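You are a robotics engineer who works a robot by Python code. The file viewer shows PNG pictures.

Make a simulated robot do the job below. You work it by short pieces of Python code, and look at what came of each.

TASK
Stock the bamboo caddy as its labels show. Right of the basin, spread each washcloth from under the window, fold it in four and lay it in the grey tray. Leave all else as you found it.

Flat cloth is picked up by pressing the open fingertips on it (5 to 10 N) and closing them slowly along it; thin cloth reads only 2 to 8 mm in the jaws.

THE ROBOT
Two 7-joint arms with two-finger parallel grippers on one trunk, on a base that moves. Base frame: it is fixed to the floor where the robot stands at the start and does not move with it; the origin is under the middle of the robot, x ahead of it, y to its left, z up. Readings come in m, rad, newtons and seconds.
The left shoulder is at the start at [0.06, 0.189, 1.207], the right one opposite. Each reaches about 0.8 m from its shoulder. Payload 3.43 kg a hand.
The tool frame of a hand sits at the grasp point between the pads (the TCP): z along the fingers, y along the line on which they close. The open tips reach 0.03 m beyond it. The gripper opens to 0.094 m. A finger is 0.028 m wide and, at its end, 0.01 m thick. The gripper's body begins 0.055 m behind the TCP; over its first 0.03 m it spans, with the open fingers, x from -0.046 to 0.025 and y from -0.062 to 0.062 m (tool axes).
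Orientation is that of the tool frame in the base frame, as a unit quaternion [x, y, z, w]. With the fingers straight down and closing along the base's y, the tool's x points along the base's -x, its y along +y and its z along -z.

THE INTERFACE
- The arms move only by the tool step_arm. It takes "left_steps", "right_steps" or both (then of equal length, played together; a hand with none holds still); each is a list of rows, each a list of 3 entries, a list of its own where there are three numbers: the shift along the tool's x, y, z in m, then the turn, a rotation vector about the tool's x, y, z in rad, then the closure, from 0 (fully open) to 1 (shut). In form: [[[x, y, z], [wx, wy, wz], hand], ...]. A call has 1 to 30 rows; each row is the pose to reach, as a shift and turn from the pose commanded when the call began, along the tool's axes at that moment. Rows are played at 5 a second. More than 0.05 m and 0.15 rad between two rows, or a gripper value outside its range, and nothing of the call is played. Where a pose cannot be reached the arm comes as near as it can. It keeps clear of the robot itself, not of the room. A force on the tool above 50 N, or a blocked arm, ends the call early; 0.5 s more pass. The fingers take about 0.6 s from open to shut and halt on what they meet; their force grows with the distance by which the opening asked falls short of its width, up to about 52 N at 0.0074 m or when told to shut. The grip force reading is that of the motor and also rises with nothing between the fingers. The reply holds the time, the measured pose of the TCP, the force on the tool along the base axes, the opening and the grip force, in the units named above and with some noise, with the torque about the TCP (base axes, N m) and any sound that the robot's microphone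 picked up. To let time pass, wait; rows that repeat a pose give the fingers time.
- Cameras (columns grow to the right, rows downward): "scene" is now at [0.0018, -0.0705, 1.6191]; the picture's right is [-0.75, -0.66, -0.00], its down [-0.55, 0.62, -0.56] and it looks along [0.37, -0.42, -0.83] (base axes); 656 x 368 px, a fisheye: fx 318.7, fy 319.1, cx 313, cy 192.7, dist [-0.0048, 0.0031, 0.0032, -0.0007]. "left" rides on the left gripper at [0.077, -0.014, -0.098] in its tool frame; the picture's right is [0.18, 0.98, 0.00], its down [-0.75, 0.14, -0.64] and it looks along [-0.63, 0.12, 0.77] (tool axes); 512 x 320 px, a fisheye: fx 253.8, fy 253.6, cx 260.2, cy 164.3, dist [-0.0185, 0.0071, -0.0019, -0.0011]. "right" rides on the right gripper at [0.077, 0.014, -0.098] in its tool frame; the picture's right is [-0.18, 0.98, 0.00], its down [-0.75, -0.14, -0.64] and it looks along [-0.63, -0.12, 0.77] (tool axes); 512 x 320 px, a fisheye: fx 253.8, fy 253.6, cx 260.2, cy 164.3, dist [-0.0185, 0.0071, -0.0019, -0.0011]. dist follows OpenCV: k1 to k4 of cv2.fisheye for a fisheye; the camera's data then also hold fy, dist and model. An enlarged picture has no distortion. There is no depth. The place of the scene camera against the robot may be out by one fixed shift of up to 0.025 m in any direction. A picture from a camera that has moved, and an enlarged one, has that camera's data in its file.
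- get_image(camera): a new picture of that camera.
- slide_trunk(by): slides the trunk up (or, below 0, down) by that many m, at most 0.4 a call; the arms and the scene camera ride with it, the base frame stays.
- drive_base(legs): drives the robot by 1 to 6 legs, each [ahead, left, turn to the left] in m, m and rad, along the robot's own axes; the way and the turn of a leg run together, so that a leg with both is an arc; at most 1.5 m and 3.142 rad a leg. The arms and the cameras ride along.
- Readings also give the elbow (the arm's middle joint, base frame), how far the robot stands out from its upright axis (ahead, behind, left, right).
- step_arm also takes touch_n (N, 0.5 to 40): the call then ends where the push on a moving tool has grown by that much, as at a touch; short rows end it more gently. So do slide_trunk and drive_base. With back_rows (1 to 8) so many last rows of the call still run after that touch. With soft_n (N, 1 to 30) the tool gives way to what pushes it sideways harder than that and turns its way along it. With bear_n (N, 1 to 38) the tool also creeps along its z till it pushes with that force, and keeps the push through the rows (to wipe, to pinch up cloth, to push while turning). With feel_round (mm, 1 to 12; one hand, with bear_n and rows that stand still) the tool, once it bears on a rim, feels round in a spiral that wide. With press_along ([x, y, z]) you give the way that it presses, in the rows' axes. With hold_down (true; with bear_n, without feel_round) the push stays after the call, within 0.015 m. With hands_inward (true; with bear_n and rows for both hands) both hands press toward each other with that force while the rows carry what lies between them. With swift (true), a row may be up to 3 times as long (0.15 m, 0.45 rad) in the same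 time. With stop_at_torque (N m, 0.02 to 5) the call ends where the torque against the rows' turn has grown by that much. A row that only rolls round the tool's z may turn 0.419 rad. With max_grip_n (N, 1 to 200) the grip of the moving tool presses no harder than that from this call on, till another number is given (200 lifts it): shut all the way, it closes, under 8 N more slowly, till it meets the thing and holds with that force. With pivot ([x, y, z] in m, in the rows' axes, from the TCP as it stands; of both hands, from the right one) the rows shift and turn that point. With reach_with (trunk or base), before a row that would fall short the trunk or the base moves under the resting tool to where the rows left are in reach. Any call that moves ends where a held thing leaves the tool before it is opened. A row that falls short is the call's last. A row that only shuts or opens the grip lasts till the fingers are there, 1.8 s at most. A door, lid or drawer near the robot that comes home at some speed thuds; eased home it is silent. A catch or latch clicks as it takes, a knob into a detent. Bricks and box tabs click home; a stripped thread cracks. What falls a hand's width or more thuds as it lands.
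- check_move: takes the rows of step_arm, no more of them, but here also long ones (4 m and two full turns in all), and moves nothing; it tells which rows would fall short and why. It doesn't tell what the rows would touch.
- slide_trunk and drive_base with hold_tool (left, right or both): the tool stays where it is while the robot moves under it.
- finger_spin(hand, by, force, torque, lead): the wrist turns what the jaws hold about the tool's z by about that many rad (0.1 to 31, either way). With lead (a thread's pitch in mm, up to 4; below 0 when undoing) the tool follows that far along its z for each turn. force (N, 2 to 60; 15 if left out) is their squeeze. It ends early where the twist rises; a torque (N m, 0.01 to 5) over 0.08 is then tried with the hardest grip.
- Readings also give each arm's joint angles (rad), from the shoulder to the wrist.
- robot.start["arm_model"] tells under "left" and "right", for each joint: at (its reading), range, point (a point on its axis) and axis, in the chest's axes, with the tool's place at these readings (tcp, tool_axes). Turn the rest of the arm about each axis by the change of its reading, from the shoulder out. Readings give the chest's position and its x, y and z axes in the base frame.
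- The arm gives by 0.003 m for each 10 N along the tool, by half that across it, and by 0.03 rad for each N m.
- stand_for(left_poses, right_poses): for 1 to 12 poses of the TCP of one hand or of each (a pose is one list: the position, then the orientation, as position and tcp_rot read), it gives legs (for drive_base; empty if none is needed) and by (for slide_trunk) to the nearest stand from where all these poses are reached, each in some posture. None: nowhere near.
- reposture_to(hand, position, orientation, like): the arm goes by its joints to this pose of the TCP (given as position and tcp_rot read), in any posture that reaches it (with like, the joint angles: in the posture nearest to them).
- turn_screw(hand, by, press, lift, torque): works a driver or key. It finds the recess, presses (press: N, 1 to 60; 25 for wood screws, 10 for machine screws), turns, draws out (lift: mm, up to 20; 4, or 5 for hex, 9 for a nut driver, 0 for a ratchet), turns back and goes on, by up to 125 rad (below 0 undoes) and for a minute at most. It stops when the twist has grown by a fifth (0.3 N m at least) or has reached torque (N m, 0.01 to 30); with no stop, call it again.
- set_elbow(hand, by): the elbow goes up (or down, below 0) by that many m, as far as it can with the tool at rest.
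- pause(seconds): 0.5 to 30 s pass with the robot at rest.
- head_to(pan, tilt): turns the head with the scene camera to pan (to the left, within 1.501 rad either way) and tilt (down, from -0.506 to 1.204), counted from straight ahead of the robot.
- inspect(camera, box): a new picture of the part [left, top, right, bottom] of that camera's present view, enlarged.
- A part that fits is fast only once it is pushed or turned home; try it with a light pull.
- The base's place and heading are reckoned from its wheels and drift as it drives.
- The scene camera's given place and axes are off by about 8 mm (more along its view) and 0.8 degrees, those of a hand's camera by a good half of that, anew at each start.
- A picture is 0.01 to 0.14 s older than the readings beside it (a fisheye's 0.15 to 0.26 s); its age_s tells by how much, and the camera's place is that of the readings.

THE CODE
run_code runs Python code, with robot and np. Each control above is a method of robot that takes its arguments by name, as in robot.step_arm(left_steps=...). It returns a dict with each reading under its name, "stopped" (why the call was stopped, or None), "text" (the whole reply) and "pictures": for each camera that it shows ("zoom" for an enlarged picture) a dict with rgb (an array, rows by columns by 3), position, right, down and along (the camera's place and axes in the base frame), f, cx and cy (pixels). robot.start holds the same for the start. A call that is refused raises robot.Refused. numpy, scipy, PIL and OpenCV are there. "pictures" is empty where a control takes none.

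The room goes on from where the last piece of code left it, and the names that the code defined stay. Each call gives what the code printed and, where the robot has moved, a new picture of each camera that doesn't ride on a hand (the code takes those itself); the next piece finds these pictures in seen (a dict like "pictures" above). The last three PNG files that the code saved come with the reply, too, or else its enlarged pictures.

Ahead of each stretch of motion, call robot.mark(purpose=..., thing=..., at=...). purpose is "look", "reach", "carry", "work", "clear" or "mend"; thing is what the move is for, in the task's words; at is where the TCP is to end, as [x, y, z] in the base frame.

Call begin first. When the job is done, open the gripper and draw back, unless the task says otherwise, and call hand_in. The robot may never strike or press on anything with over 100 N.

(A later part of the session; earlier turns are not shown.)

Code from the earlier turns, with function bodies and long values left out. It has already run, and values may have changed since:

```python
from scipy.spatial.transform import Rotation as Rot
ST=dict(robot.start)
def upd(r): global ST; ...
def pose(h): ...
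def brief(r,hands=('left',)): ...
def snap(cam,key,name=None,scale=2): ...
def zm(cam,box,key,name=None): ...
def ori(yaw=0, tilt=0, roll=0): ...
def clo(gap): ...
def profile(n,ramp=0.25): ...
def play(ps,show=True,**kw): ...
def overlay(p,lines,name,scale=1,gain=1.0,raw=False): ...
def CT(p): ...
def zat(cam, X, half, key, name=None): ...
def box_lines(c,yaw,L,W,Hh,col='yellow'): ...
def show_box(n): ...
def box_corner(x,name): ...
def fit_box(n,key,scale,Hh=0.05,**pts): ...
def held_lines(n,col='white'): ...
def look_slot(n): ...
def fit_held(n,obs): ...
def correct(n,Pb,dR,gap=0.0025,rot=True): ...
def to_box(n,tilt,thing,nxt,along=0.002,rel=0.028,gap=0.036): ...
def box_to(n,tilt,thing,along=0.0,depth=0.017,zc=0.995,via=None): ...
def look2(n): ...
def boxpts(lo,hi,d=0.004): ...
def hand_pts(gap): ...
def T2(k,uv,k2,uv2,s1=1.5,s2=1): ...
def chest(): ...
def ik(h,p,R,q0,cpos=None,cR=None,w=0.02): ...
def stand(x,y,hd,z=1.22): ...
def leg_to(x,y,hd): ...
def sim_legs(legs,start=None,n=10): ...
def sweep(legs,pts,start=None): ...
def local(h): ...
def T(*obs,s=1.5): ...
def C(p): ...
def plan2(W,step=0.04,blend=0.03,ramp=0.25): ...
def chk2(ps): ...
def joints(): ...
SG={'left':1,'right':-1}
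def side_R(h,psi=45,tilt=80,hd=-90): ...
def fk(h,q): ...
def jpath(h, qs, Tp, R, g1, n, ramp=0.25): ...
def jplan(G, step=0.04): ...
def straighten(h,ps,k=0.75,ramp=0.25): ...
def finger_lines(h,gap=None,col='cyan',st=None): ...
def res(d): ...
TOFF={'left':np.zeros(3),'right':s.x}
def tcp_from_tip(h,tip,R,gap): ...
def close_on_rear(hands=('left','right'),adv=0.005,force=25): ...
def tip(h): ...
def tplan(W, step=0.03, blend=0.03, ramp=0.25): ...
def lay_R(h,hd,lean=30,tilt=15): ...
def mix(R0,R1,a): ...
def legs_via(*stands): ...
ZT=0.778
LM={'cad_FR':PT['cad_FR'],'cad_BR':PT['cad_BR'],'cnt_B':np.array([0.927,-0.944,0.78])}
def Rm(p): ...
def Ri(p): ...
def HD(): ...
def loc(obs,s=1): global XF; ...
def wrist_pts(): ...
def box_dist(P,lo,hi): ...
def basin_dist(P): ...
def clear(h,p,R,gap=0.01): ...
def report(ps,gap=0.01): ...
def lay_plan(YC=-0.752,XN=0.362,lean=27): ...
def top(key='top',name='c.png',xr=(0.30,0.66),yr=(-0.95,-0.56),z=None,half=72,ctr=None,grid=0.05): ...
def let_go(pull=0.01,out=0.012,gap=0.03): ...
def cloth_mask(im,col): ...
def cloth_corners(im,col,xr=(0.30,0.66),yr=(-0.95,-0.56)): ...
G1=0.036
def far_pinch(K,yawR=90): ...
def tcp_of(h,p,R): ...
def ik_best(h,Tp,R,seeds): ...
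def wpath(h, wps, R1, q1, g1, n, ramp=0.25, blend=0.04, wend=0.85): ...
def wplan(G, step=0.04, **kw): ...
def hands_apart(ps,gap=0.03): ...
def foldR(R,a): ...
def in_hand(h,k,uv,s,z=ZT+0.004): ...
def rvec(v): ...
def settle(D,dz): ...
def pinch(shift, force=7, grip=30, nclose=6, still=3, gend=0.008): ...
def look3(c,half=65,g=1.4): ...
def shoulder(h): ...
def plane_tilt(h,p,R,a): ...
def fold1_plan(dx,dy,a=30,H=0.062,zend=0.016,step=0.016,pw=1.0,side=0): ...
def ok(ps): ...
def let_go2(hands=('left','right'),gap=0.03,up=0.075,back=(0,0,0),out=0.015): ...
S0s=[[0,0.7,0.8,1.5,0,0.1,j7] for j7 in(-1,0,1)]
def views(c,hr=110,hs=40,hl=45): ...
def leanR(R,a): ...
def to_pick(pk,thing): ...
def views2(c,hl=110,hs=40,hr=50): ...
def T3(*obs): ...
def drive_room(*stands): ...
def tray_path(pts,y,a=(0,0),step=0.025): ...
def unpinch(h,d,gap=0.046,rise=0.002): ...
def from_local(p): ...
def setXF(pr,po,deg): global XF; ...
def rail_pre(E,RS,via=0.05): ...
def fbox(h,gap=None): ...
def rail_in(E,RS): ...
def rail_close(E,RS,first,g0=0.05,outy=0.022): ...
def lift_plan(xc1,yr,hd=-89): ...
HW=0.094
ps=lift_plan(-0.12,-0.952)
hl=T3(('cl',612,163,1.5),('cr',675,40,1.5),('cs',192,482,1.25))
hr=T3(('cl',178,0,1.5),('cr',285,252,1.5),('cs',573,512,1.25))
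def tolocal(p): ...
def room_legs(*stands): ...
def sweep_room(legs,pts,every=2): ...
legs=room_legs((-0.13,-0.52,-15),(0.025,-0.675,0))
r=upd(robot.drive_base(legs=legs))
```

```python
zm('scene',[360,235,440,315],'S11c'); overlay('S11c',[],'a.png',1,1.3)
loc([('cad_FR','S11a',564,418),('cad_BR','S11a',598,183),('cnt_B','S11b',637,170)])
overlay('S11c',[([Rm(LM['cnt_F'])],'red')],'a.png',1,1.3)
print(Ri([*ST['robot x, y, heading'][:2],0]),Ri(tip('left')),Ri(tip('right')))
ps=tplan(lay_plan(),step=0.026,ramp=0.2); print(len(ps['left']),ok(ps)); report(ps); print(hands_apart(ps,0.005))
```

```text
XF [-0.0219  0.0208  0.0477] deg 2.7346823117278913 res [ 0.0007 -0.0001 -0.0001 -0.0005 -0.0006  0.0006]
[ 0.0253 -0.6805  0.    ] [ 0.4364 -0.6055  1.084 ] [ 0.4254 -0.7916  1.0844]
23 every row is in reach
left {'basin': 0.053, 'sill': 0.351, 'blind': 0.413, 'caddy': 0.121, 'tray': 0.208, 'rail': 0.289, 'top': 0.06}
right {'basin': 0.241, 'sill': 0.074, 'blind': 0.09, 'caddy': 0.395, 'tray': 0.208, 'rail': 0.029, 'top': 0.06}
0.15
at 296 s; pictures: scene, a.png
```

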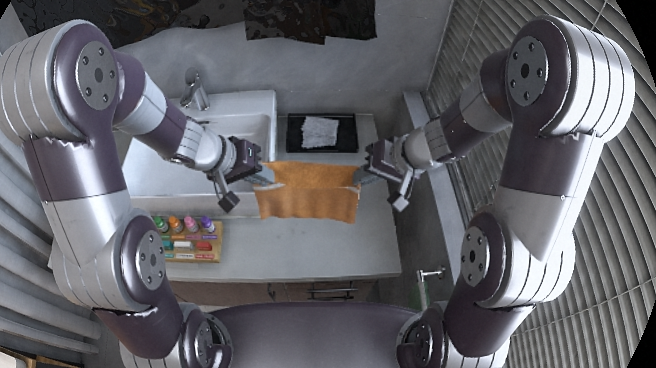

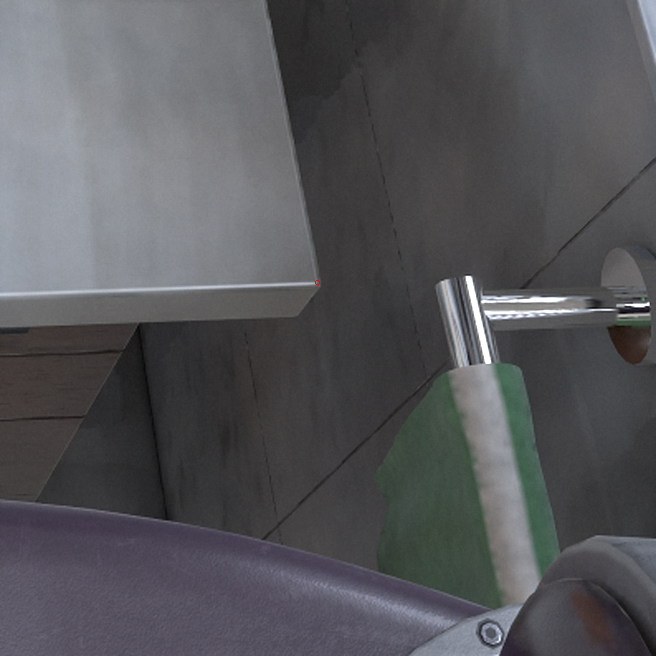

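```python
W=lay_plan(YC=-0.758)
for h in SG: W[h]=[(Rm([0.455,-0.748+SG[h]*HW,1.08]),mix(pose(h)[1],W[h][0][1],0.6))]+W[h]
ps=tplan(W,step=0.026,ramp=0.2); t_=ok(ps); print(len(ps['left']),t_); report(ps)
if 'every row' in t_:
    robot.mark(purpose='work',thing='spread the orange washcloth right of the basin',at=[float(v) for v in ps['left'][-1][0]])
    play(ps); joints()
    for h,k,n in(('left','cl','a.png'),('right','cr','b.png')): zat(h,tip(h)+[0.03,0,-0.01],130,k); overlay(k,[],n,1.5,1.4)
    top()
```

```text
24 every row is in reach
left {'basin': 0.056, 'sill': 0.345, 'blind': 0.407, 'caddy': 0.127, 'tray': 0.207, 'rail': 0.284, 'top': 0.06}
right {'basin': 0.247, 'sill': 0.068, 'blind': 0.084, 'caddy': 0.401, 'tray': 0.208, 'rail': 0.025, 'top': 0.06}
t=301.5 stopped=None
 left: p=[ 0.3634 -0.6145  0.8193] q=[-0.054  0.963 -0.23   0.132] F=[-0.3, 0.1, -0.5] M=[-0.07, -0.08, -0.05] gap=0.007 gf=34.5
 right: p=[ 0.3797 -0.8209  0.8211] q=[0.006 0.965 0.232 0.121] F=[-0.3, -0.1, -0.2] M=[0.05, -0.04, -0.05] gap=0.0027 gf=27.0
  | left joints allow a turn about the tool's z of: [4.014, -2.269] | right joints allow a turn about the tool's z of: [2.443, -4.189]
qL [-0.274, 0.97, 0.688, 1.857, -0.473, -0.85, 0.771] qR [0.284, 1.0, 0.593, 1.861, -0.93, -0.663, 0.586] chest [0.0371, -0.6598, 1.2193]
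at 301 s; pictures: scene, a.png, b.png, c.png
```

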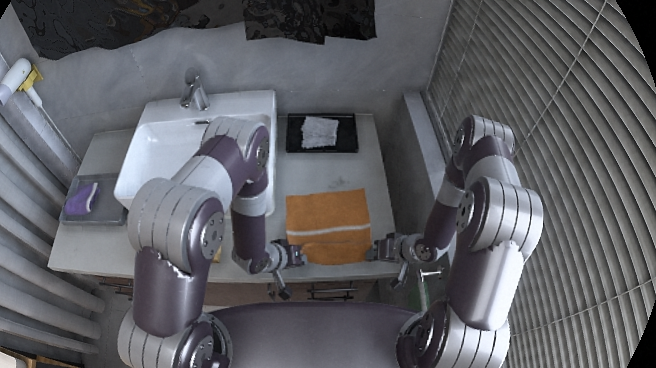

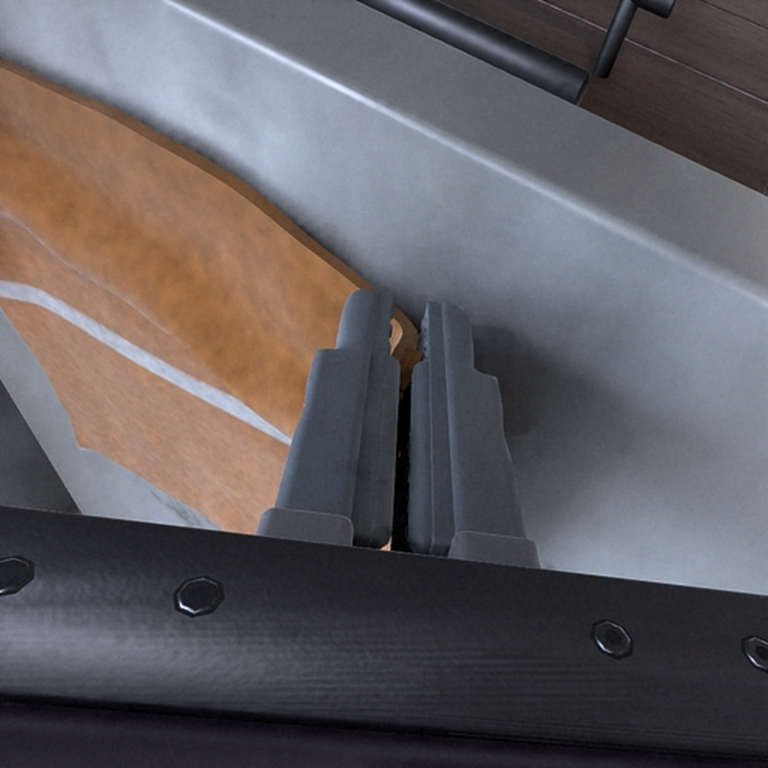

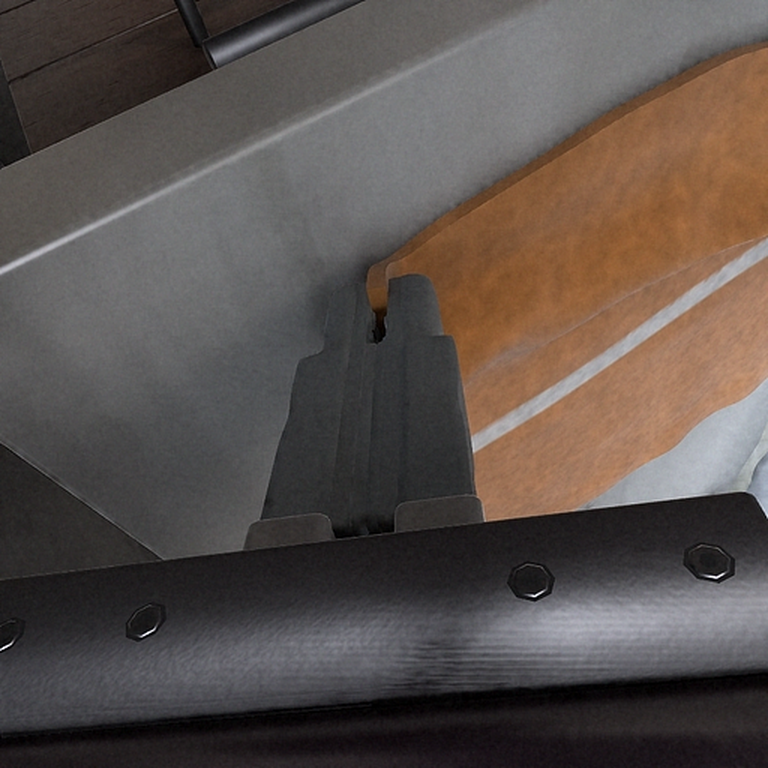

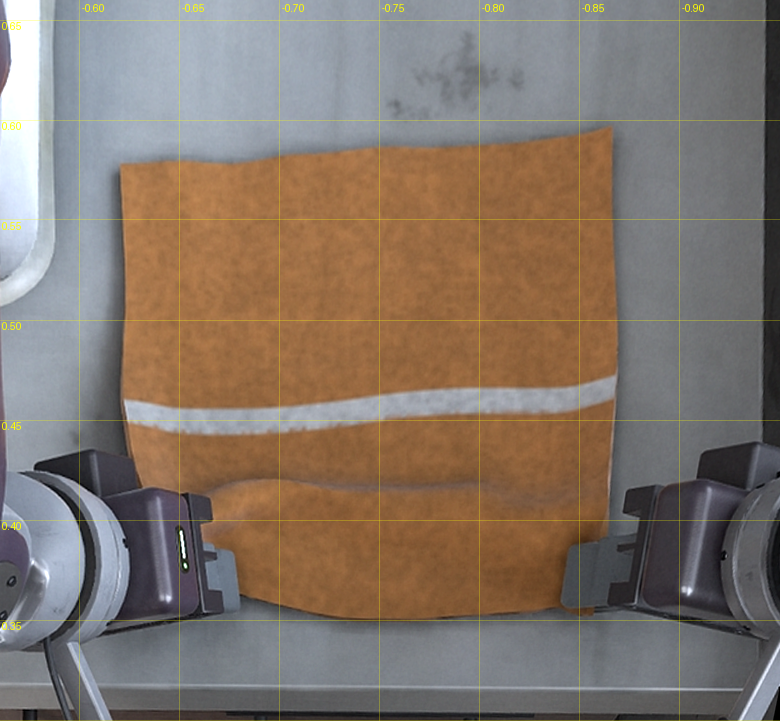

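```python
pl=let_go(pull=0.022,out=0.018,gap=0.036)['left']; pr=let_go(pull=0.008,out=0.010,gap=0.03)['right']
ps={'left':pl,'right':pr}; t_=ok(ps); print(t_); report(ps,0.036)
robot.mark(purpose='clear',thing='orange washcloth',at=[float(v) for v in ps['left'][-1][0]])
play(ps); joints()
for h,k,n in(('left','cl','a.png'),('right','cr','b.png')): zat(h,tip(h)+[0.03,0,-0.06],130,k); overlay(k,[],n,1.5,1.4)
im=top()
```

```text
every row is in reach
left {'basin': 0.145, 'sill': 0.334, 'blind': 0.396, 'caddy': 0.108, 'tray': 0.374, 'rail': 0.269, 'top': 0.06}
right {'basin': 0.284, 'sill': 0.051, 'blind': 0.06, 'caddy': 0.39, 'tray': 0.367, 'rail': 0.016, 'top': 0.06}
t=303.6 stopped=None
 left: p=[ 0.3449 -0.5797  0.8897] q=[-0.054  0.963 -0.228  0.132] F=[-0.2, 0.1, -0.4] M=[-0.06, -0.05, 0.02] gap=0.0363 gf=0.0
 right: p=[ 0.3773 -0.8466  0.8915] q=[0.007 0.964 0.235 0.123] F=[-0.3, -0.1, -0.1] M=[0.03, -0.06, -0.01] gap=0.0296 gf=0.0
  | left joints allow a turn about the tool's z of: [4.189, -2.269] | right joints allow a turn about the tool's z of: [2.443, -4.538]
qL [-0.127, 0.716, 0.698, 2.119, -0.557, -0.834, 0.696] qR [0.393, 0.791, 0.513, 2.07, -1.11, -0.604, 0.681] chest [0.0365, -0.6596, 1.2194]
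at 304 s; pictures: scene, a.png, b.png, c.png
```

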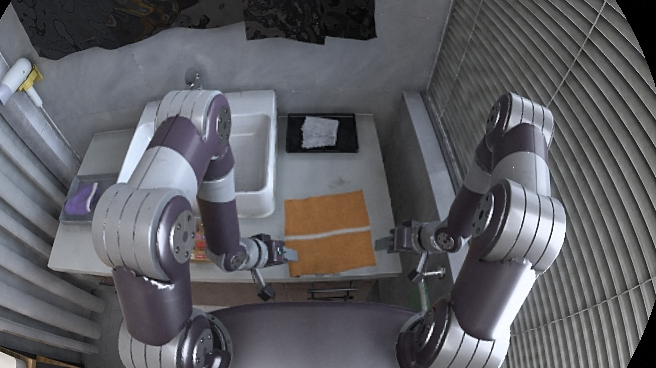

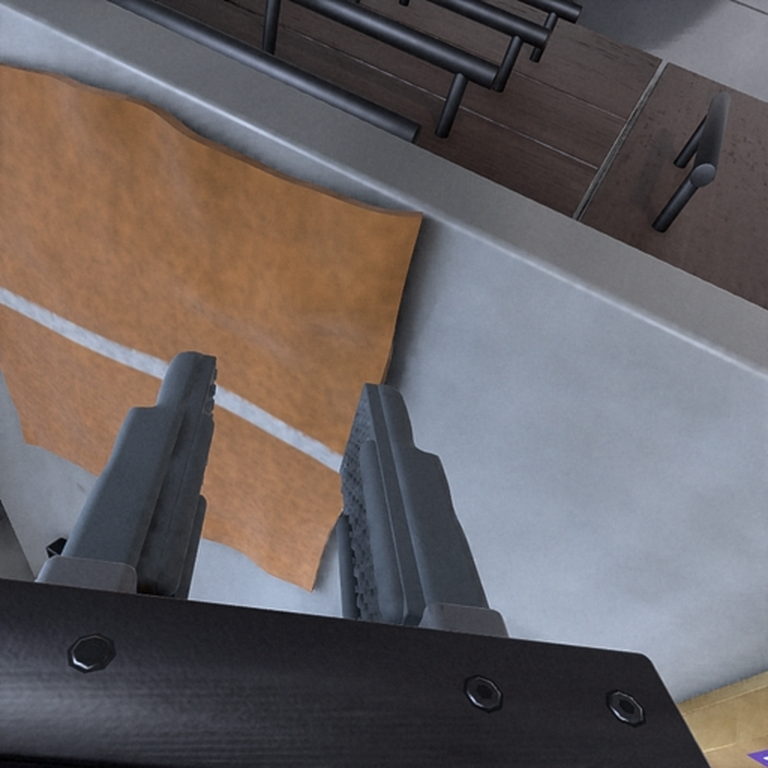

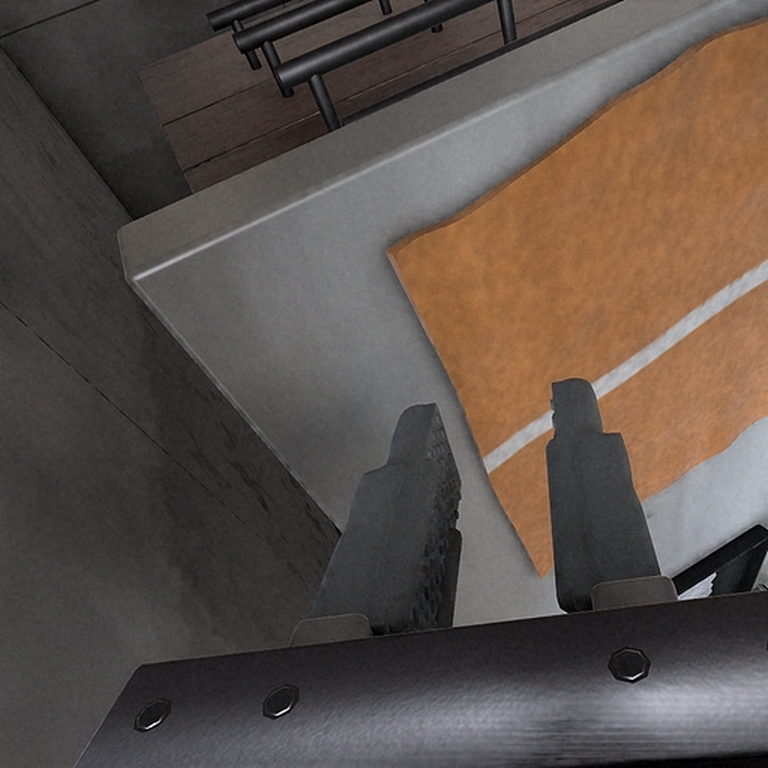

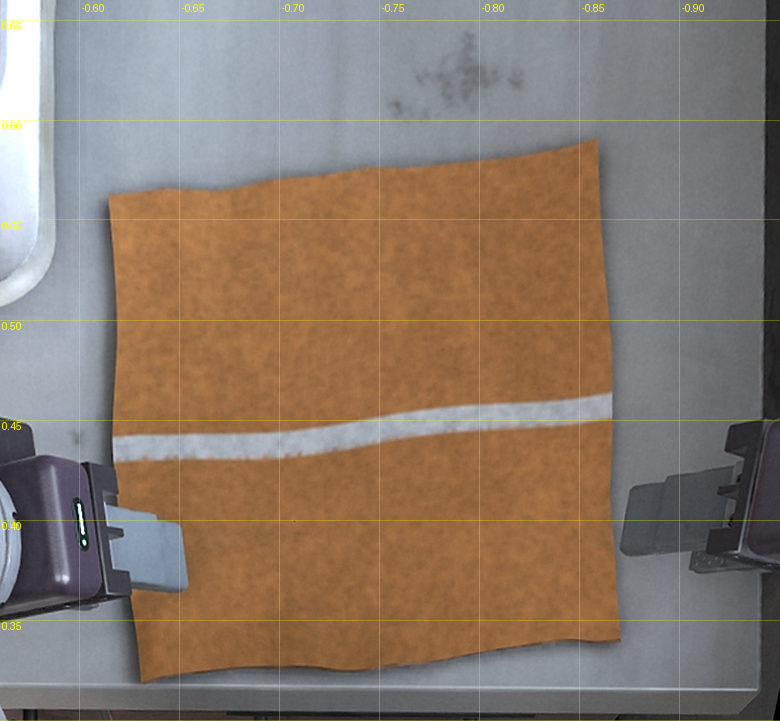

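```python
GP=np.array([0,0,0.031])
K=cloth_corners(im,'orange'); print(K)
def far_pinch2(K,inL=0.024,inR=0.014,leanL=-4):
    out={}; ex=(K['FL']+K['FR']-K['NL']-K['NR']); ex/=np.linalg.norm(ex); ey=np.array([-ex[1],ex[0]]); yw=np.degrees(np.arctan2(ex[1],ex[0]))
    fe=(K['FL']-K['FR'])/np.linalg.norm(K['FL']-K['FR'])
    for h,k,i in(('left','FL',inL),('right','FR',inR)):
        c=K[k]-SG[h]*i*fe-ex*(0.007+G1/2); R=ori(HD()+90+yw,0)
        if h=='left': R=leanR(R,leanL)
        out[h]=(np.array([c[0],c[1],ZT+0.004]),R)
    return out,ex,yw
FP,ex,yw=far_pinch2(K); print(FP,ex,yw)
for h in SG: print(h,clear(h,tcp_of(h,Rm(FP[h][0]),FP[h][1]),FP[h][1],G1))
G={}
for h in SG:
    p,R=FP[h]; e=Rm(p+[0,0,0.016]); G[h]=([Rm(p+[-0.09,-SG[h]*0.012,0.065]),e],R,ik_best(h,tcp_of(h,e,R),R,S0s),clo(G1)); print(G[h][2])
ps=wplan(G); print(len(ps['left']),ok(ps)); report(ps,G1); print(hands_apart(ps,G1))
```

```text
{'FL': array([ 0.562 , -0.6145]), 'FR': array([ 0.5905, -0.858 ]), 'NL': array([ 0.319 , -0.6305]), 'NR': array([ 0.34  , -0.8695])}
{'left': (array([ 0.5398, -0.6397,  0.782 ]), Rotation.from_matrix(array([[ 0.1031, -0.9947, -0.0033],
                            [-0.9922, -0.1031,  0.0697],
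                            [-0.0696, -0.0039, -0.9976]]))), 'right': (array([ 0.5639, -0.8455,  0.782 ]), Rotation.from_matrix(array([[ 0.1032, -0.9947,  0.    ],
                            [-0.9947, -0.1032,  0.    ],
                            [-0.    ,  0.    , -1.    ]])))} [0.9985 0.0556] 3.1894753326421643
left {'basin': np.float64(0.009245347077313858), 'sill': np.float64(0.2773599597062135), 'blind': np.float64(0.3379007869485694), 'caddy': np.float64(0.17045955344423516), 'tray': np.float64(0.16111278237076085), 'rail': np.float64(0.30110314867161014), 'top': np.float64(0.08552000622999478)}
right {'basin': np.float64(0.2088879829609768), 'sill': np.float64(0.08077733244084906), 'blind': np.float64(0.14277733244084911), 'caddy': np.float64(0.37153985109143195), 'tray': np.float64(0.14035144026293617), 'rail': np.float64(0.23117545017162222), 'top': np.float64(0.08689473684210502)}
[-0.311   1.153   0.4573  0.965  -0.1174  0.5923  2.0698]
[-0.0994  1.1914  0.4124  0.9508  0.0002  0.5856 -1.5615]
19 every row is in reach
left {'basin': 0.009, 'sill': 0.271, 'blind': 0.329, 'caddy': 0.125, 'tray': 0.168, 'rail': 0.261, 'top': 0.102}
right {'basin': 0.199, 'sill': 0.069, 'blind': 0.062, 'caddy': 0.352, 'tray': 0.144, 'rail': 0.064, 'top': 0.103}
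0.017
at 304 s; pictures: scene
```

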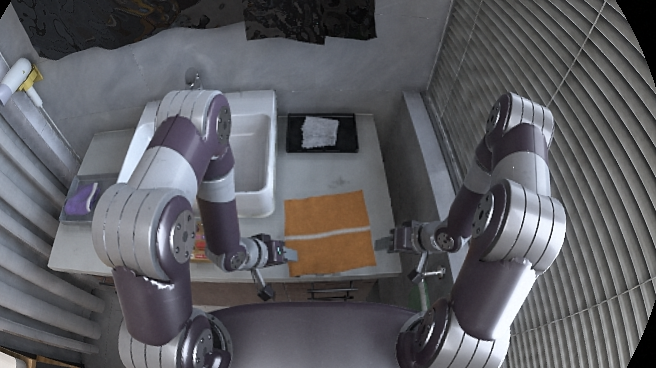

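```python
FP,ex,yw=far_pinch2(K,inL=0.025,leanL=-5)
PRE={'left':np.array([-0.004,0,0]),'right':np.array([0.005,0.005,0])}
G={}
for h in SG:
    p,R=FP[h]; p=p+PRE[h]; e=Rm(p+[0,0,0.016]); G[h]=([Rm(p+([-0.09,-0.002,0.07] if h=='left' else [-0.09,-0.022,0.065])),e],R,ik_best(h,tcp_of(h,e,R),R,S0s),clo(G1))
ps=wplan(G); print(len(ps['left']),ok(ps)); report(ps,G1)
print([hands_apart({h:ps[h][i:i+1] for h in SG},G1) for i in range(len(ps['left']))])
print([round(float(clear('left',p,R,G1)['basin']),3) for p,R,g in ps['left']])
```

```text
19 every row is in reach
left {'basin': 0.012, 'sill': 0.274, 'blind': 0.331, 'caddy': 0.124, 'tray': 0.171, 'rail': 0.267, 'top': 0.101}
right {'basin': 0.204, 'sill': 0.067, 'blind': 0.062, 'caddy': 0.367, 'tray': 0.14, 'rail': 0.064, 'top': 0.103}
[np.float64(0.186), np.float64(0.184), np.float64(0.181), np.float64(0.175), np.float64(0.166), np.float64(0.152), np.float64(0.128), np.float64(0.107), np.float64(0.09), np.float64(0.077), np.float64(0.063), np.float64(0.049), np.float64(0.041), np.float64(0.037), np.float64(0.035), np.float64(0.036), np.float64(0.04), np.float64(0.038), np.float64(0.038)]
[0.143, 0.134, 0.124, 0.112, 0.101, 0.091, 0.081, 0.072, 0.063, 0.055, 0.047, 0.039, 0.032, 0.025, 0.02, 0.017, 0.015, 0.013, 0.012]
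at 304 s; pictures: scene
```

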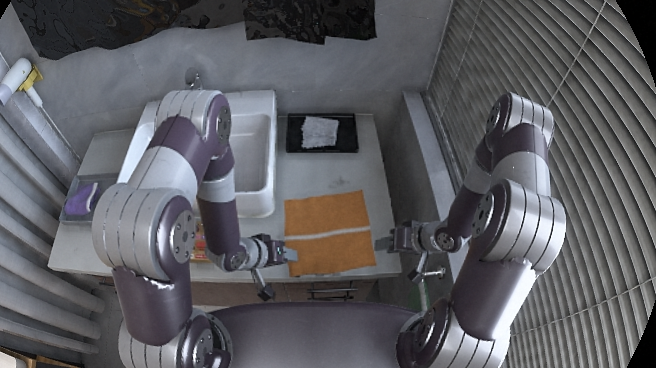

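```python
robot.mark(purpose='reach',thing='far corners of the orange washcloth',at=[float(v) for v in ps['left'][-1][0]-[0,0,0.016]])
play(ps); joints()
for h,k,n in(('left','cl','a.png'),('right','cr','b.png')):
    zat(h,tip(h)+[0,0,-0.015],70,k); overlay(k,fbox(h)+[([Rm([*K['FL' if h=='left' else 'FR'],ZT+0.004])],'red')],n,1.5,1.5)
zat('scene',Rm([0.55,-0.72,0.84]),65,'cs'); overlay('cs',[],'c.png',1.25,1.3)
```

```text
t=307.8 stopped=None
 left: p=[ 0.5441 -0.596   0.8295] q=[ 0.743 -0.668 -0.031 -0.03 ] F=[-0.8, -0.1, -0.4] M=[0.02, -0.12, -0.01] gap=0.0363 gf=0.0
 right: p=[ 0.5836 -0.7863  0.8272] q=[ 0.742 -0.67   0.001  0.001] F=[-0.4, 0.2, 0.0] M=[-0.04, -0.05, 0.0] gap=0.0359 gf=0.0
  | left joints allow a turn about the tool's z of: [5.061, -0.873] | right joints allow a turn about the tool's z of: [4.538, -1.396]
qL [-0.323, 1.129, 0.475, 0.984, -0.148, 0.585, 2.112] qR [-0.113, 1.445, -0.147, 1.311, -0.005, 0.531, -1.539] chest [0.0382, -0.6594, 1.2193]
at 308 s; pictures: scene, a.png, b.png, c.png
```

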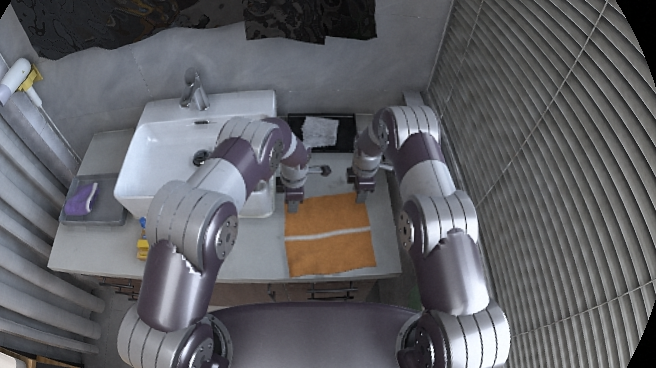

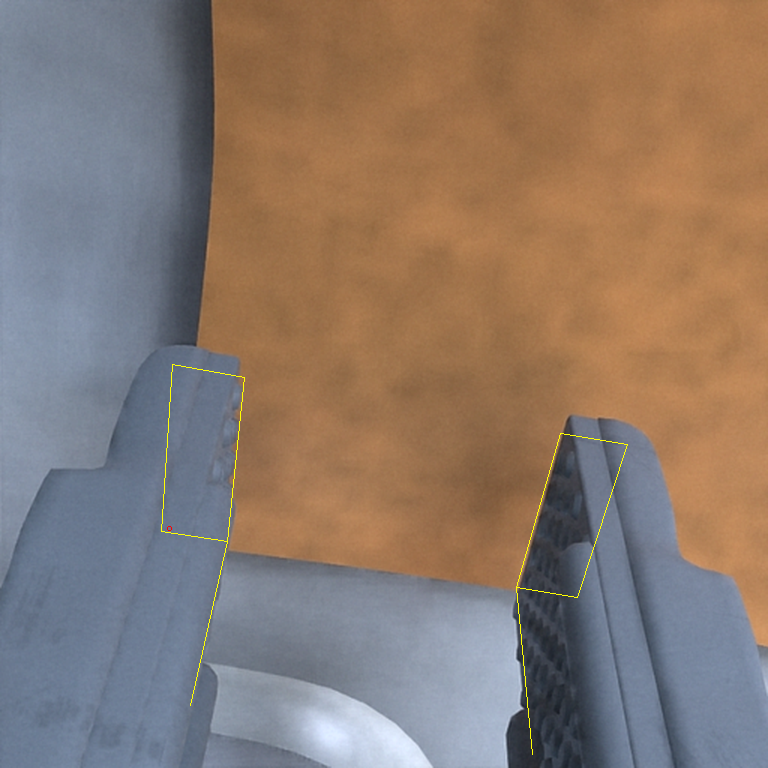

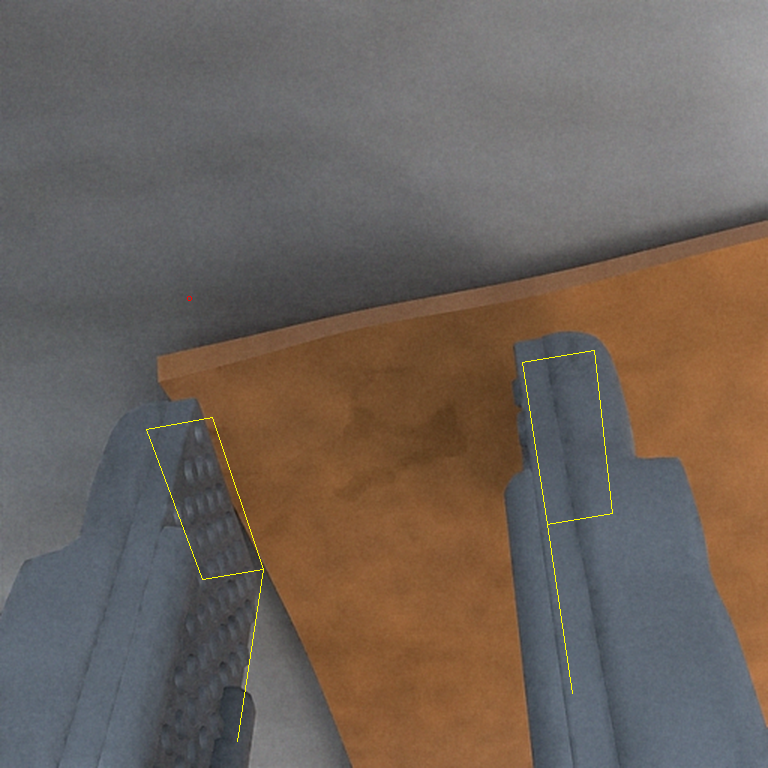

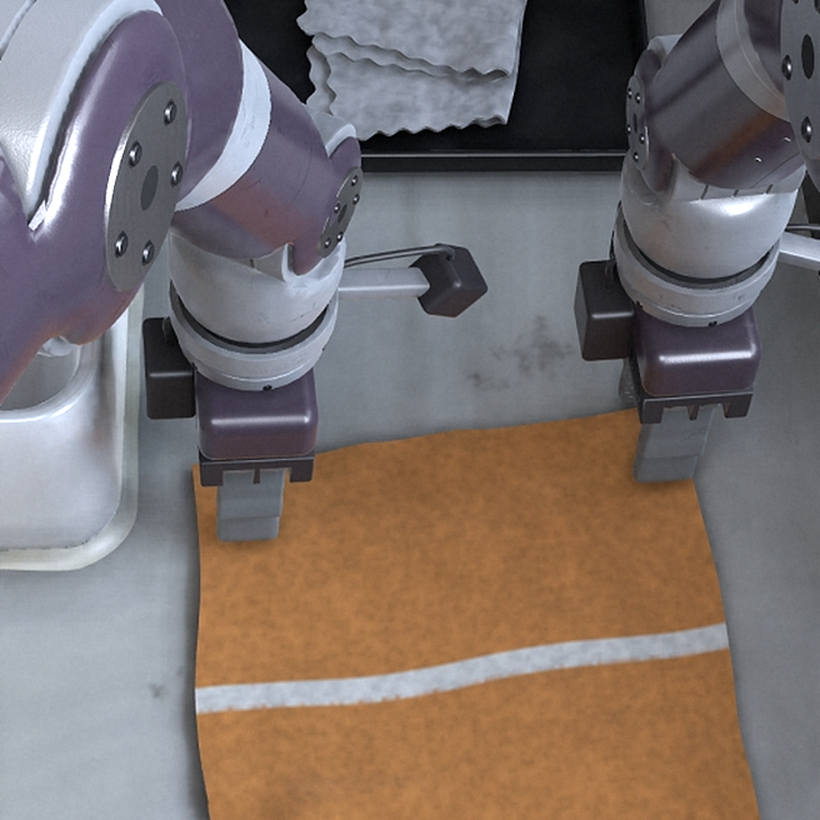

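```python
for uv in((214,100),(198,340),(232,550),(515,590)): print('L',uv,in_hand('left','cl',uv,1.5))
for uv in((160,380),(300,645),(350,765),(560,290)): print('R',uv,in_hand('right','cr',uv,1.5))
print(Ri(tip('left')),Ri(tip('right')))
```

```text
L (214, 100) (array([ 0.0353, -0.0253,  0.0447]), array([ 0.5631, -0.6729,  0.782 ]))
L (198, 340) (array([ 0.0068, -0.0253,  0.0472]), array([ 0.5615, -0.6443,  0.782 ]))
L (232, 550) (array([-0.025 , -0.0187,  0.0499]), array([ 0.553 , -0.6129,  0.782 ]))
L (515, 590) (array([-0.024 ,  0.0221,  0.0497]), array([ 0.5123, -0.6163,  0.782 ]))
R (160, 380) (array([ 0.0094, -0.0273,  0.0466]), array([ 0.5969, -0.8479,  0.782 ]))
R (300, 645) (array([-0.0362, -0.0206,  0.0465]), array([ 0.5878, -0.8028,  0.782 ]))
R (350, 765) (array([-0.0621, -0.0189,  0.0464]), array([ 0.5847, -0.777 ,  0.782 ]))
R (560, 290) (array([0.0115, 0.0236, 0.0466]), array([ 0.5462, -0.8528,  0.782 ]))
[ 0.5358 -0.6405  0.7986] [ 0.5692 -0.84    0.7976]
at 308 s; pictures: none, as the robot has not moved
```

```python
robot.mark(purpose='work',thing='pinch the far corners of the orange washcloth',at=[float(v) for v in pose('left')[0]-[0,0,0.015]])
settle({'left':(0,0),'right':(0,0.004)},0.011)
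d=[-ex[0],-ex[1],0]
pinch({'left':d,'right':d})
print(Ri(tip('left')),Ri(tip('right')))
for h,k,n in(('left','cl','a.png'),('right','cr','b.png')):
    zat(h,tip(h),60,k); overlay(k,[],n,1.25,1.5)
zat('scene',Rm([0.5,-0.74,0.80]),60,'cs'); overlay('cs',[],'c.png',1.25,1.3)
```

```text
t=309.3 stopped=stopped in row 3 (right hand): the force on the tool changed by as much as was asked; the commanded pose now lies on the row's line, as far along as the tool got
 left: p=[ 0.5447 -0.5959  0.8192] q=[ 0.742 -0.669 -0.03  -0.031] F=[0.1, 0.3, -0.3] M=[-0.04, 0.0, 0.01] gap=0.0363 gf=0.0
 right: p=[ 0.5839 -0.7825  0.819 ] q=[ 0.742 -0.67   0.001  0.001] F=[-0.6, 0.2, 2.3] M=[-0.01, -0.04, 0.01] gap=0.0359 gf=0.0
  | left joints allow a turn about the tool's z of: [5.061, -0.873] | right joints allow a turn about the tool's z of: [4.538, -1.396] | stopped in row 3 (right hand): the force on the tool changed by as much as was asked; the commanded pose now lies on the row's line, as far along as the tool got
t=311.8 stopped=None
 left: p=[ 0.5312 -0.5976  0.8156] q=[ 0.742 -0.669 -0.026 -0.031] F=[0.6, -0.3, 6.8] M=[-0.1, -0.05, 0.0] gap=0.0039 gf=51.6
 right: p=[ 0.57   -0.7837  0.8201] q=[ 0.743 -0.67   0.    -0.003] F=[-1.3, -0.2, 9.6] M=[0.08, -0.01, -0.02] gap=0.0047 gf=46.3
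  | left joints allow a turn about the tool's z of: [5.061, -0.873] | right joints allow a turn about the tool's z of: [4.538, -1.396]
[ 0.5231 -0.6416  0.7847] [ 0.5558 -0.8365  0.7905]
at 312 s; pictures: scene, a.png, b.png, c.png
```

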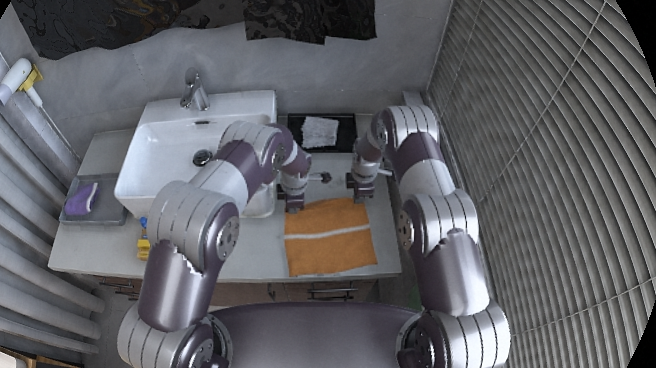

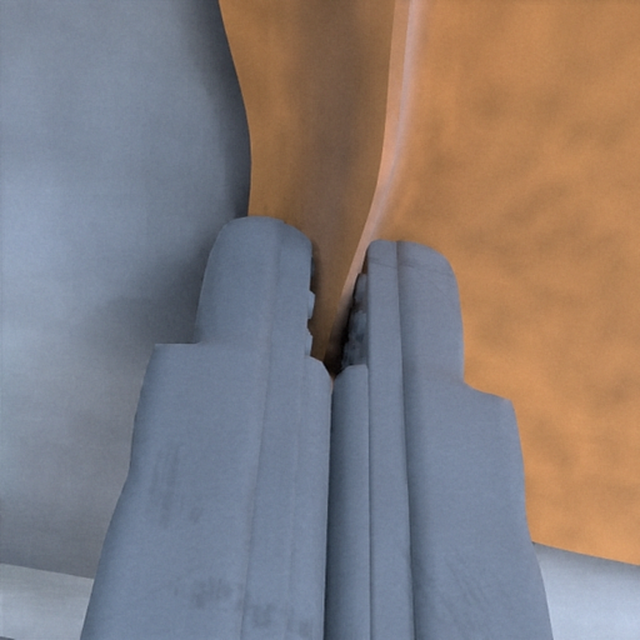

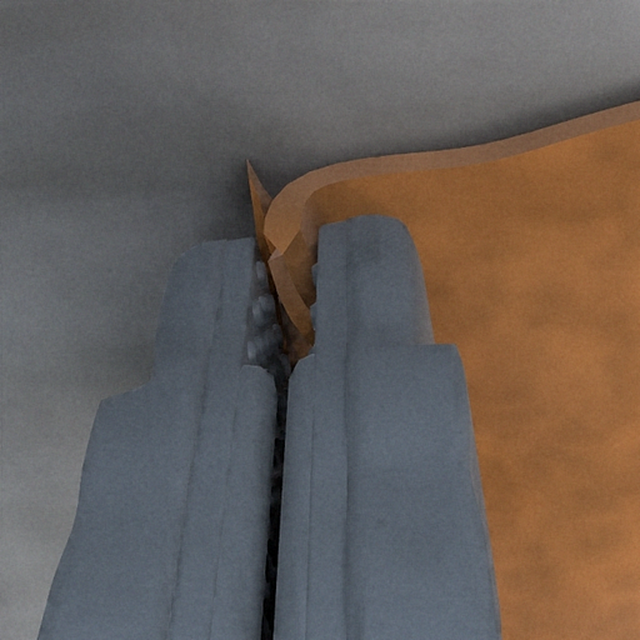

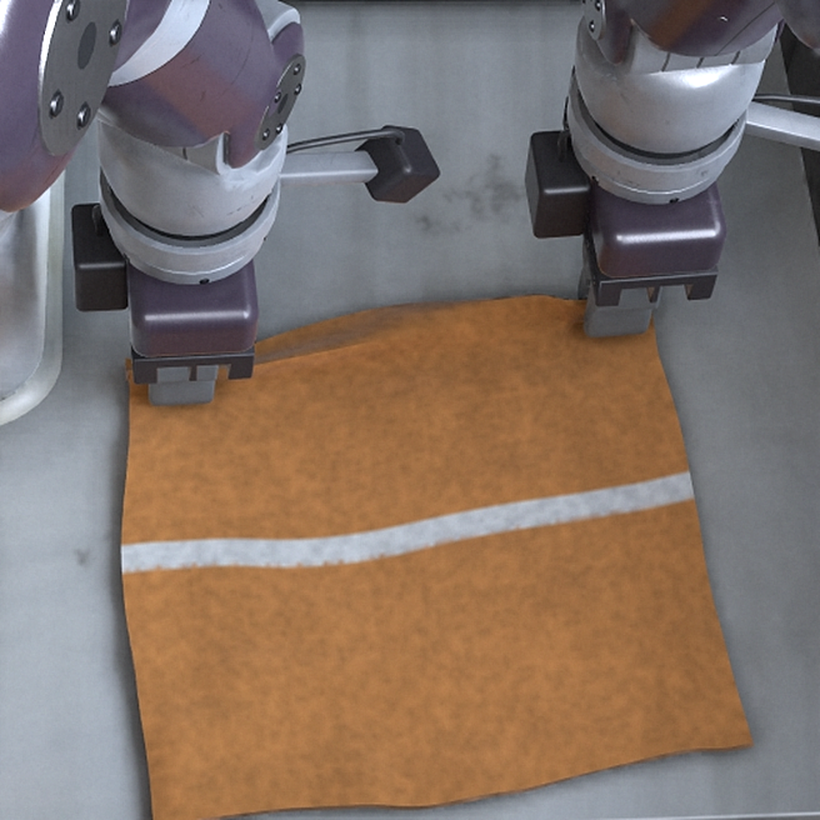

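```python
ps=fold1_plan({'left':-0.158,'right':-0.167},{'left':-0.011,'right':-0.009},30,pw=0.7); t_=ok(ps); print(len(ps['left']),t_); report(ps,0.005); print(hands_apart(ps,0.005))
print([round(float(clear('left',p,R,0.005)['basin']),3) for p,R,g in ps['left']])
```

```text
14 every row is in reach
left {'basin': 0.007, 'sill': 0.277, 'blind': 0.338, 'caddy': 0.148, 'tray': 0.186, 'rail': 0.243, 'top': 0.073}
right {'basin': 0.201, 'sill': 0.076, 'blind': 0.137, 'caddy': 0.362, 'tray': 0.161, 'rail': 0.039, 'top': 0.078}
0.038
[0.01, 0.007, 0.007, 0.014, 0.03, 0.044, 0.057, 0.071, 0.086, 0.101, 0.116, 0.129, 0.138, 0.142]
at 312 s; pictures: scene
```

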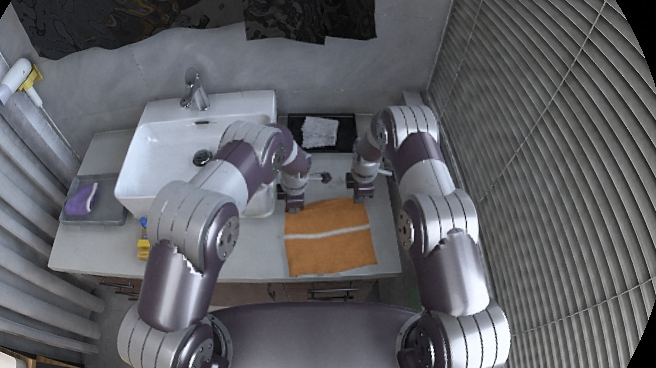

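```python
def fold1_plan(dx,dy,a=30,H=0.062,zend=0.016,step=0.016,pw=1.0,k=4):
    W={}
    for h in SG:
        p=tip(h); W[h]=[(p+rvec([dx[h]*u,dy[h]*u,z]),) for u,z in((0.10,0.6*H),(0.48,H),(0.86,0.62*H),(1.0,zend))]
    ps=tplan(W,step=step,blend=0.03); out={}
    for h,v in ps.items():
        R0=pose(h)[1]; off=GP+TOFF[h]; out[h]=[]; z=R0.apply([0,0,1]); Rv=Rot.from_rotvec(np.cross(z,[0,0,-1]))*R0
        for (t,R,g),u in zip(v,profile(len(v))):
            p=t+R.apply(off); Rn=plane_tilt(h,p,mix(R0,Rv,float(np.clip((u-0.15)*k,0,1))),a*u**pw); out[h].append((p-Rn.apply(off),Rn,g))
    return out
ps=fold1_plan({'left':-0.158,'right':-0.167},{'left':-0.011,'right':-0.009},30,pw=0.7,k=2.5); t_=ok(ps); print(len(ps['left']),t_); print(hands_apart(ps,0.005))
cb=[round(float(clear('left',p,R,0.005)['basin']),3) for p,R,g in ps['left']]; print(cb)
if 'every row' in t_ and min(cb)>0.009:
    robot.mark(purpose='work',thing='fold the orange washcloth in half',at=[float(v) for v in ps['left'][-1][0]])
    play(ps); joints()
    for h,k,n in(('left','cl','a.png'),('right','cr','b.png')):
        zat(h,tip(h),100,k); overlay(k,[],n,1.5,1.5)
    top(z=ZT+0.006)
```

```text
14 every row is in reach
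0.037
[0.011, 0.01, 0.011, 0.019, 0.033, 0.046, 0.058, 0.071, 0.086, 0.101, 0.116, 0.129, 0.138, 0.142]
t=315.3 stopped=None
 left: p=[ 0.3593 -0.6062  0.8247] q=[ 0.718 -0.647  0.247 -0.068] F=[0.1, 0.2, -0.2] M=[-0.03, 0.04, -0.01] gap=0.0039 gf=31.7
 right: p=[ 0.3887 -0.8021  0.828 ] q=[ 0.717 -0.648  0.168 -0.193] F=[-0.7, 0.3, -0.2] M=[-0.05, 0.0, -0.02] gap=0.0047 gf=32.5
  | left joints allow a turn about the tool's z of: [5.061, -0.873] | right joints allow a turn about the tool's z of: [4.538, -1.396]
qL [-0.49, 0.332, 1.62, 1.276, 0.01, -0.606, 2.142] qR [-0.161, 1.101, 0.454, 2.124, 0.033, -1.056, -1.52] chest [0.0365, -0.6594, 1.2168]
at 315 s; pictures: scene, a.png, b.png, c.png
```

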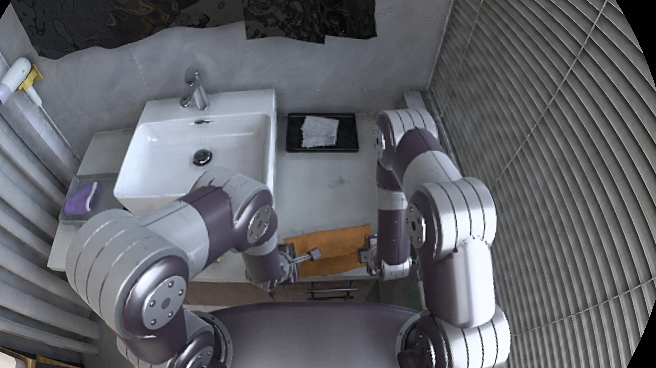

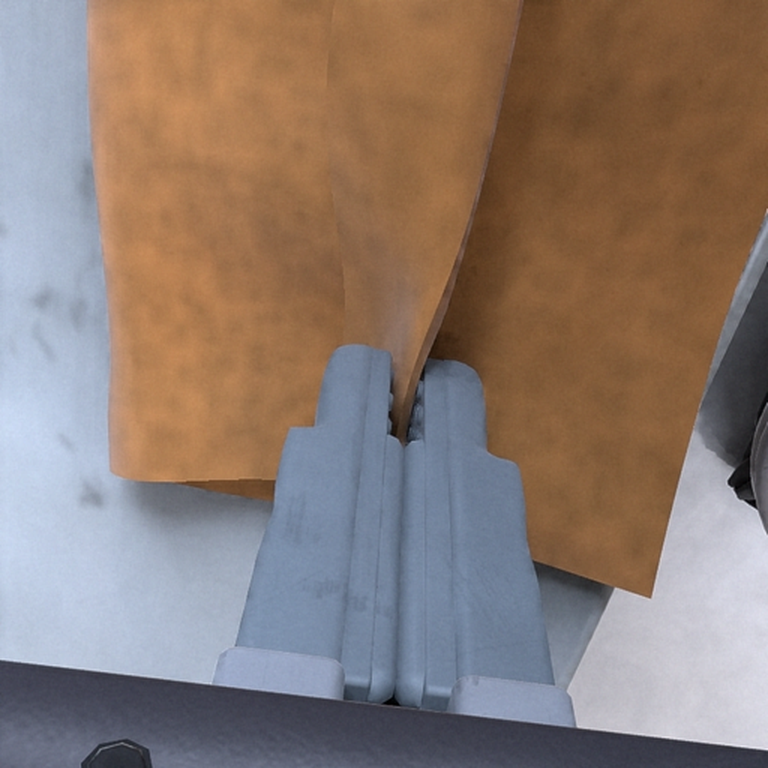

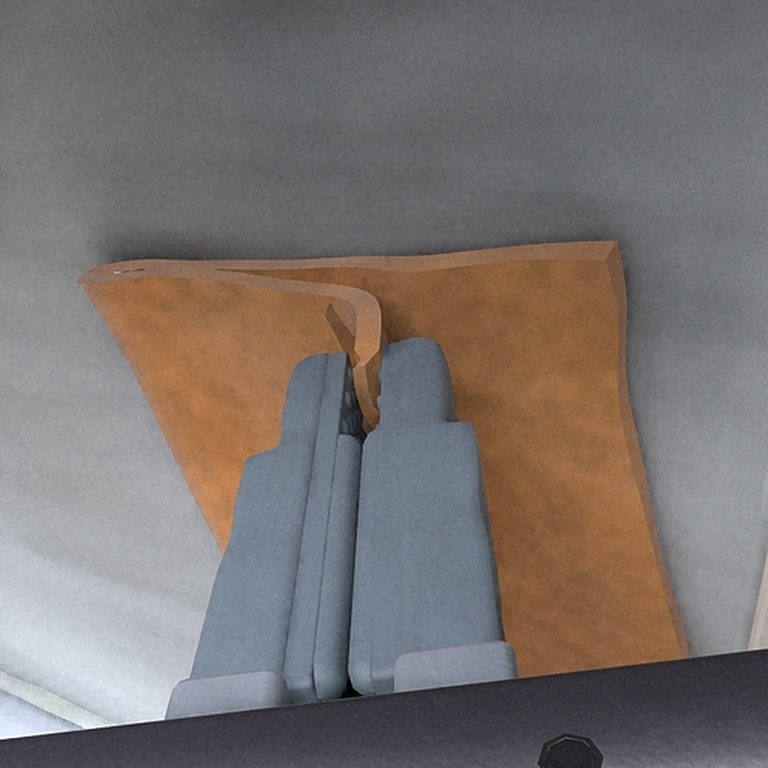

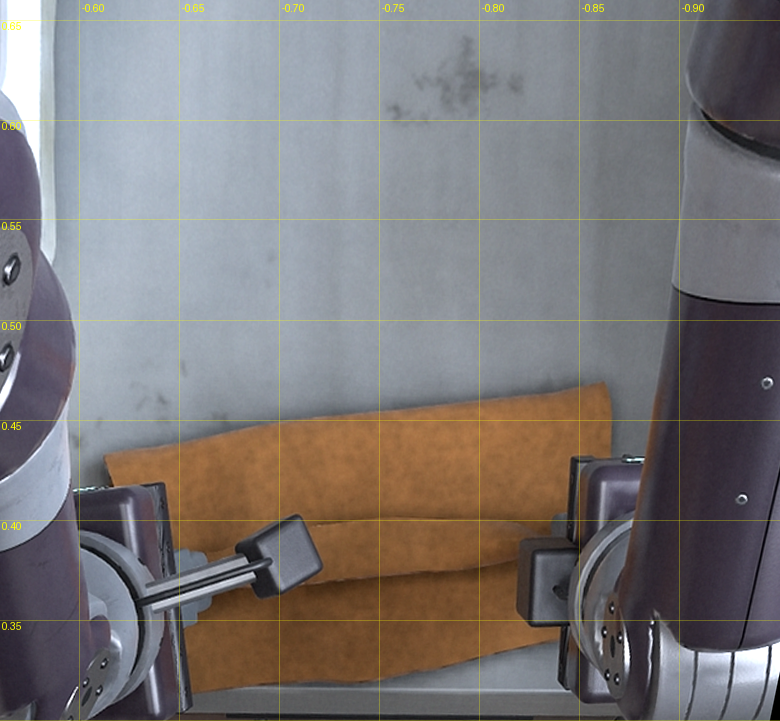

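```python
for uv in((651,598),(700,400),(765,210),(110,470),(272,500)): print('L',uv,in_hand('left','cl',uv,1.5)[1])
for uv in((607,260),(618,400),(82,285)): print('R',uv,in_hand('right','cr',uv,1.5)[1])
print(Ri(tip('left')),Ri(tip('right')))
```

```text
L (651, 598) [ 0.3102 -0.6348  0.782 ]
L (700, 400) [ 0.3171 -0.6723  0.782 ]
L (765, 210) [ 0.32   -0.7034  0.782 ]
L (110, 470) [ 0.4352 -0.61    0.782 ]
L (272, 500) [ 0.3924 -0.6204  0.782 ]
R (607, 260) [ 0.3555 -0.8677  0.782 ]
R (618, 400) [ 0.3531 -0.8415  0.782 ]
R (82, 285) [ 0.4886 -0.85    0.782 ]
[ 0.3642 -0.652   0.7978] [ 0.388  -0.8454  0.8035]
at 315 s; pictures: none, as the robot has not moved
```

```python
lg=let_go2(); dL=rvec([-0.009,-0.002,0]); tL,RL_=pose('left'); tR,RR_=pose('right')
ps={'left':[(tL+dL*0.5,RL_,1.0),(tL+dL,RL_,1.0),(tL+dL,RL_,1.0)]+[(p+dL,R,g) for p,R,g in lg['left']],'right':[(tR,RR_,1.0)]*3+lg['right']}
t_=ok(ps); print(t_); report(ps,0.03)
if 'every row' in t_:
    robot.mark(purpose='clear',thing='orange washcloth',at=[float(v) for v in ps['left'][-1][0]])
    play(ps); joints()
    for h,k,n in(('left','cl','a.png'),('right','cr','b.png')):
        zat(h,tip(h)+[0,0,-0.06],100,k); overlay(k,[],n,1.5,1.5)
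    im=top(z=ZT+0.008)
```

```text
every row is in reach
left {'basin': 0.147, 'sill': 0.301, 'blind': 0.363, 'caddy': 0.15, 'tray': 0.357, 'rail': 0.24, 'top': 0.072}
right {'basin': 0.266, 'sill': 0.077, 'blind': 0.122, 'caddy': 0.37, 'tray': 0.329, 'rail': 0.037, 'top': 0.075}
t=317.8 stopped=None
 left: p=[ 0.3367 -0.5865  0.9058] q=[ 0.718 -0.648  0.245 -0.067] F=[0.2, -0.2, -0.4] M=[-0.01, -0.01, 0.03] gap=0.03 gf=0.0
 right: p=[ 0.3752 -0.8191  0.9085] q=[ 0.718 -0.649  0.166 -0.191] F=[-0.4, 0.4, 0.0] M=[-0.05, -0.05, -0.03] gap=0.0296 gf=0.1
  | left joints allow a turn about the tool's z of: [5.061, -0.873] | right joints allow a turn about the tool's z of: [4.538, -1.396]
qL [-0.449, 0.061, 1.424, 1.792, -0.026, -0.651, 2.133] qR [-0.082, 0.817, 0.461, 2.368, -0.01, -1.019, -1.567] chest [0.0367, -0.6597, 1.2199]
at 318 s; pictures: scene, a.png, b.png, c.png
```

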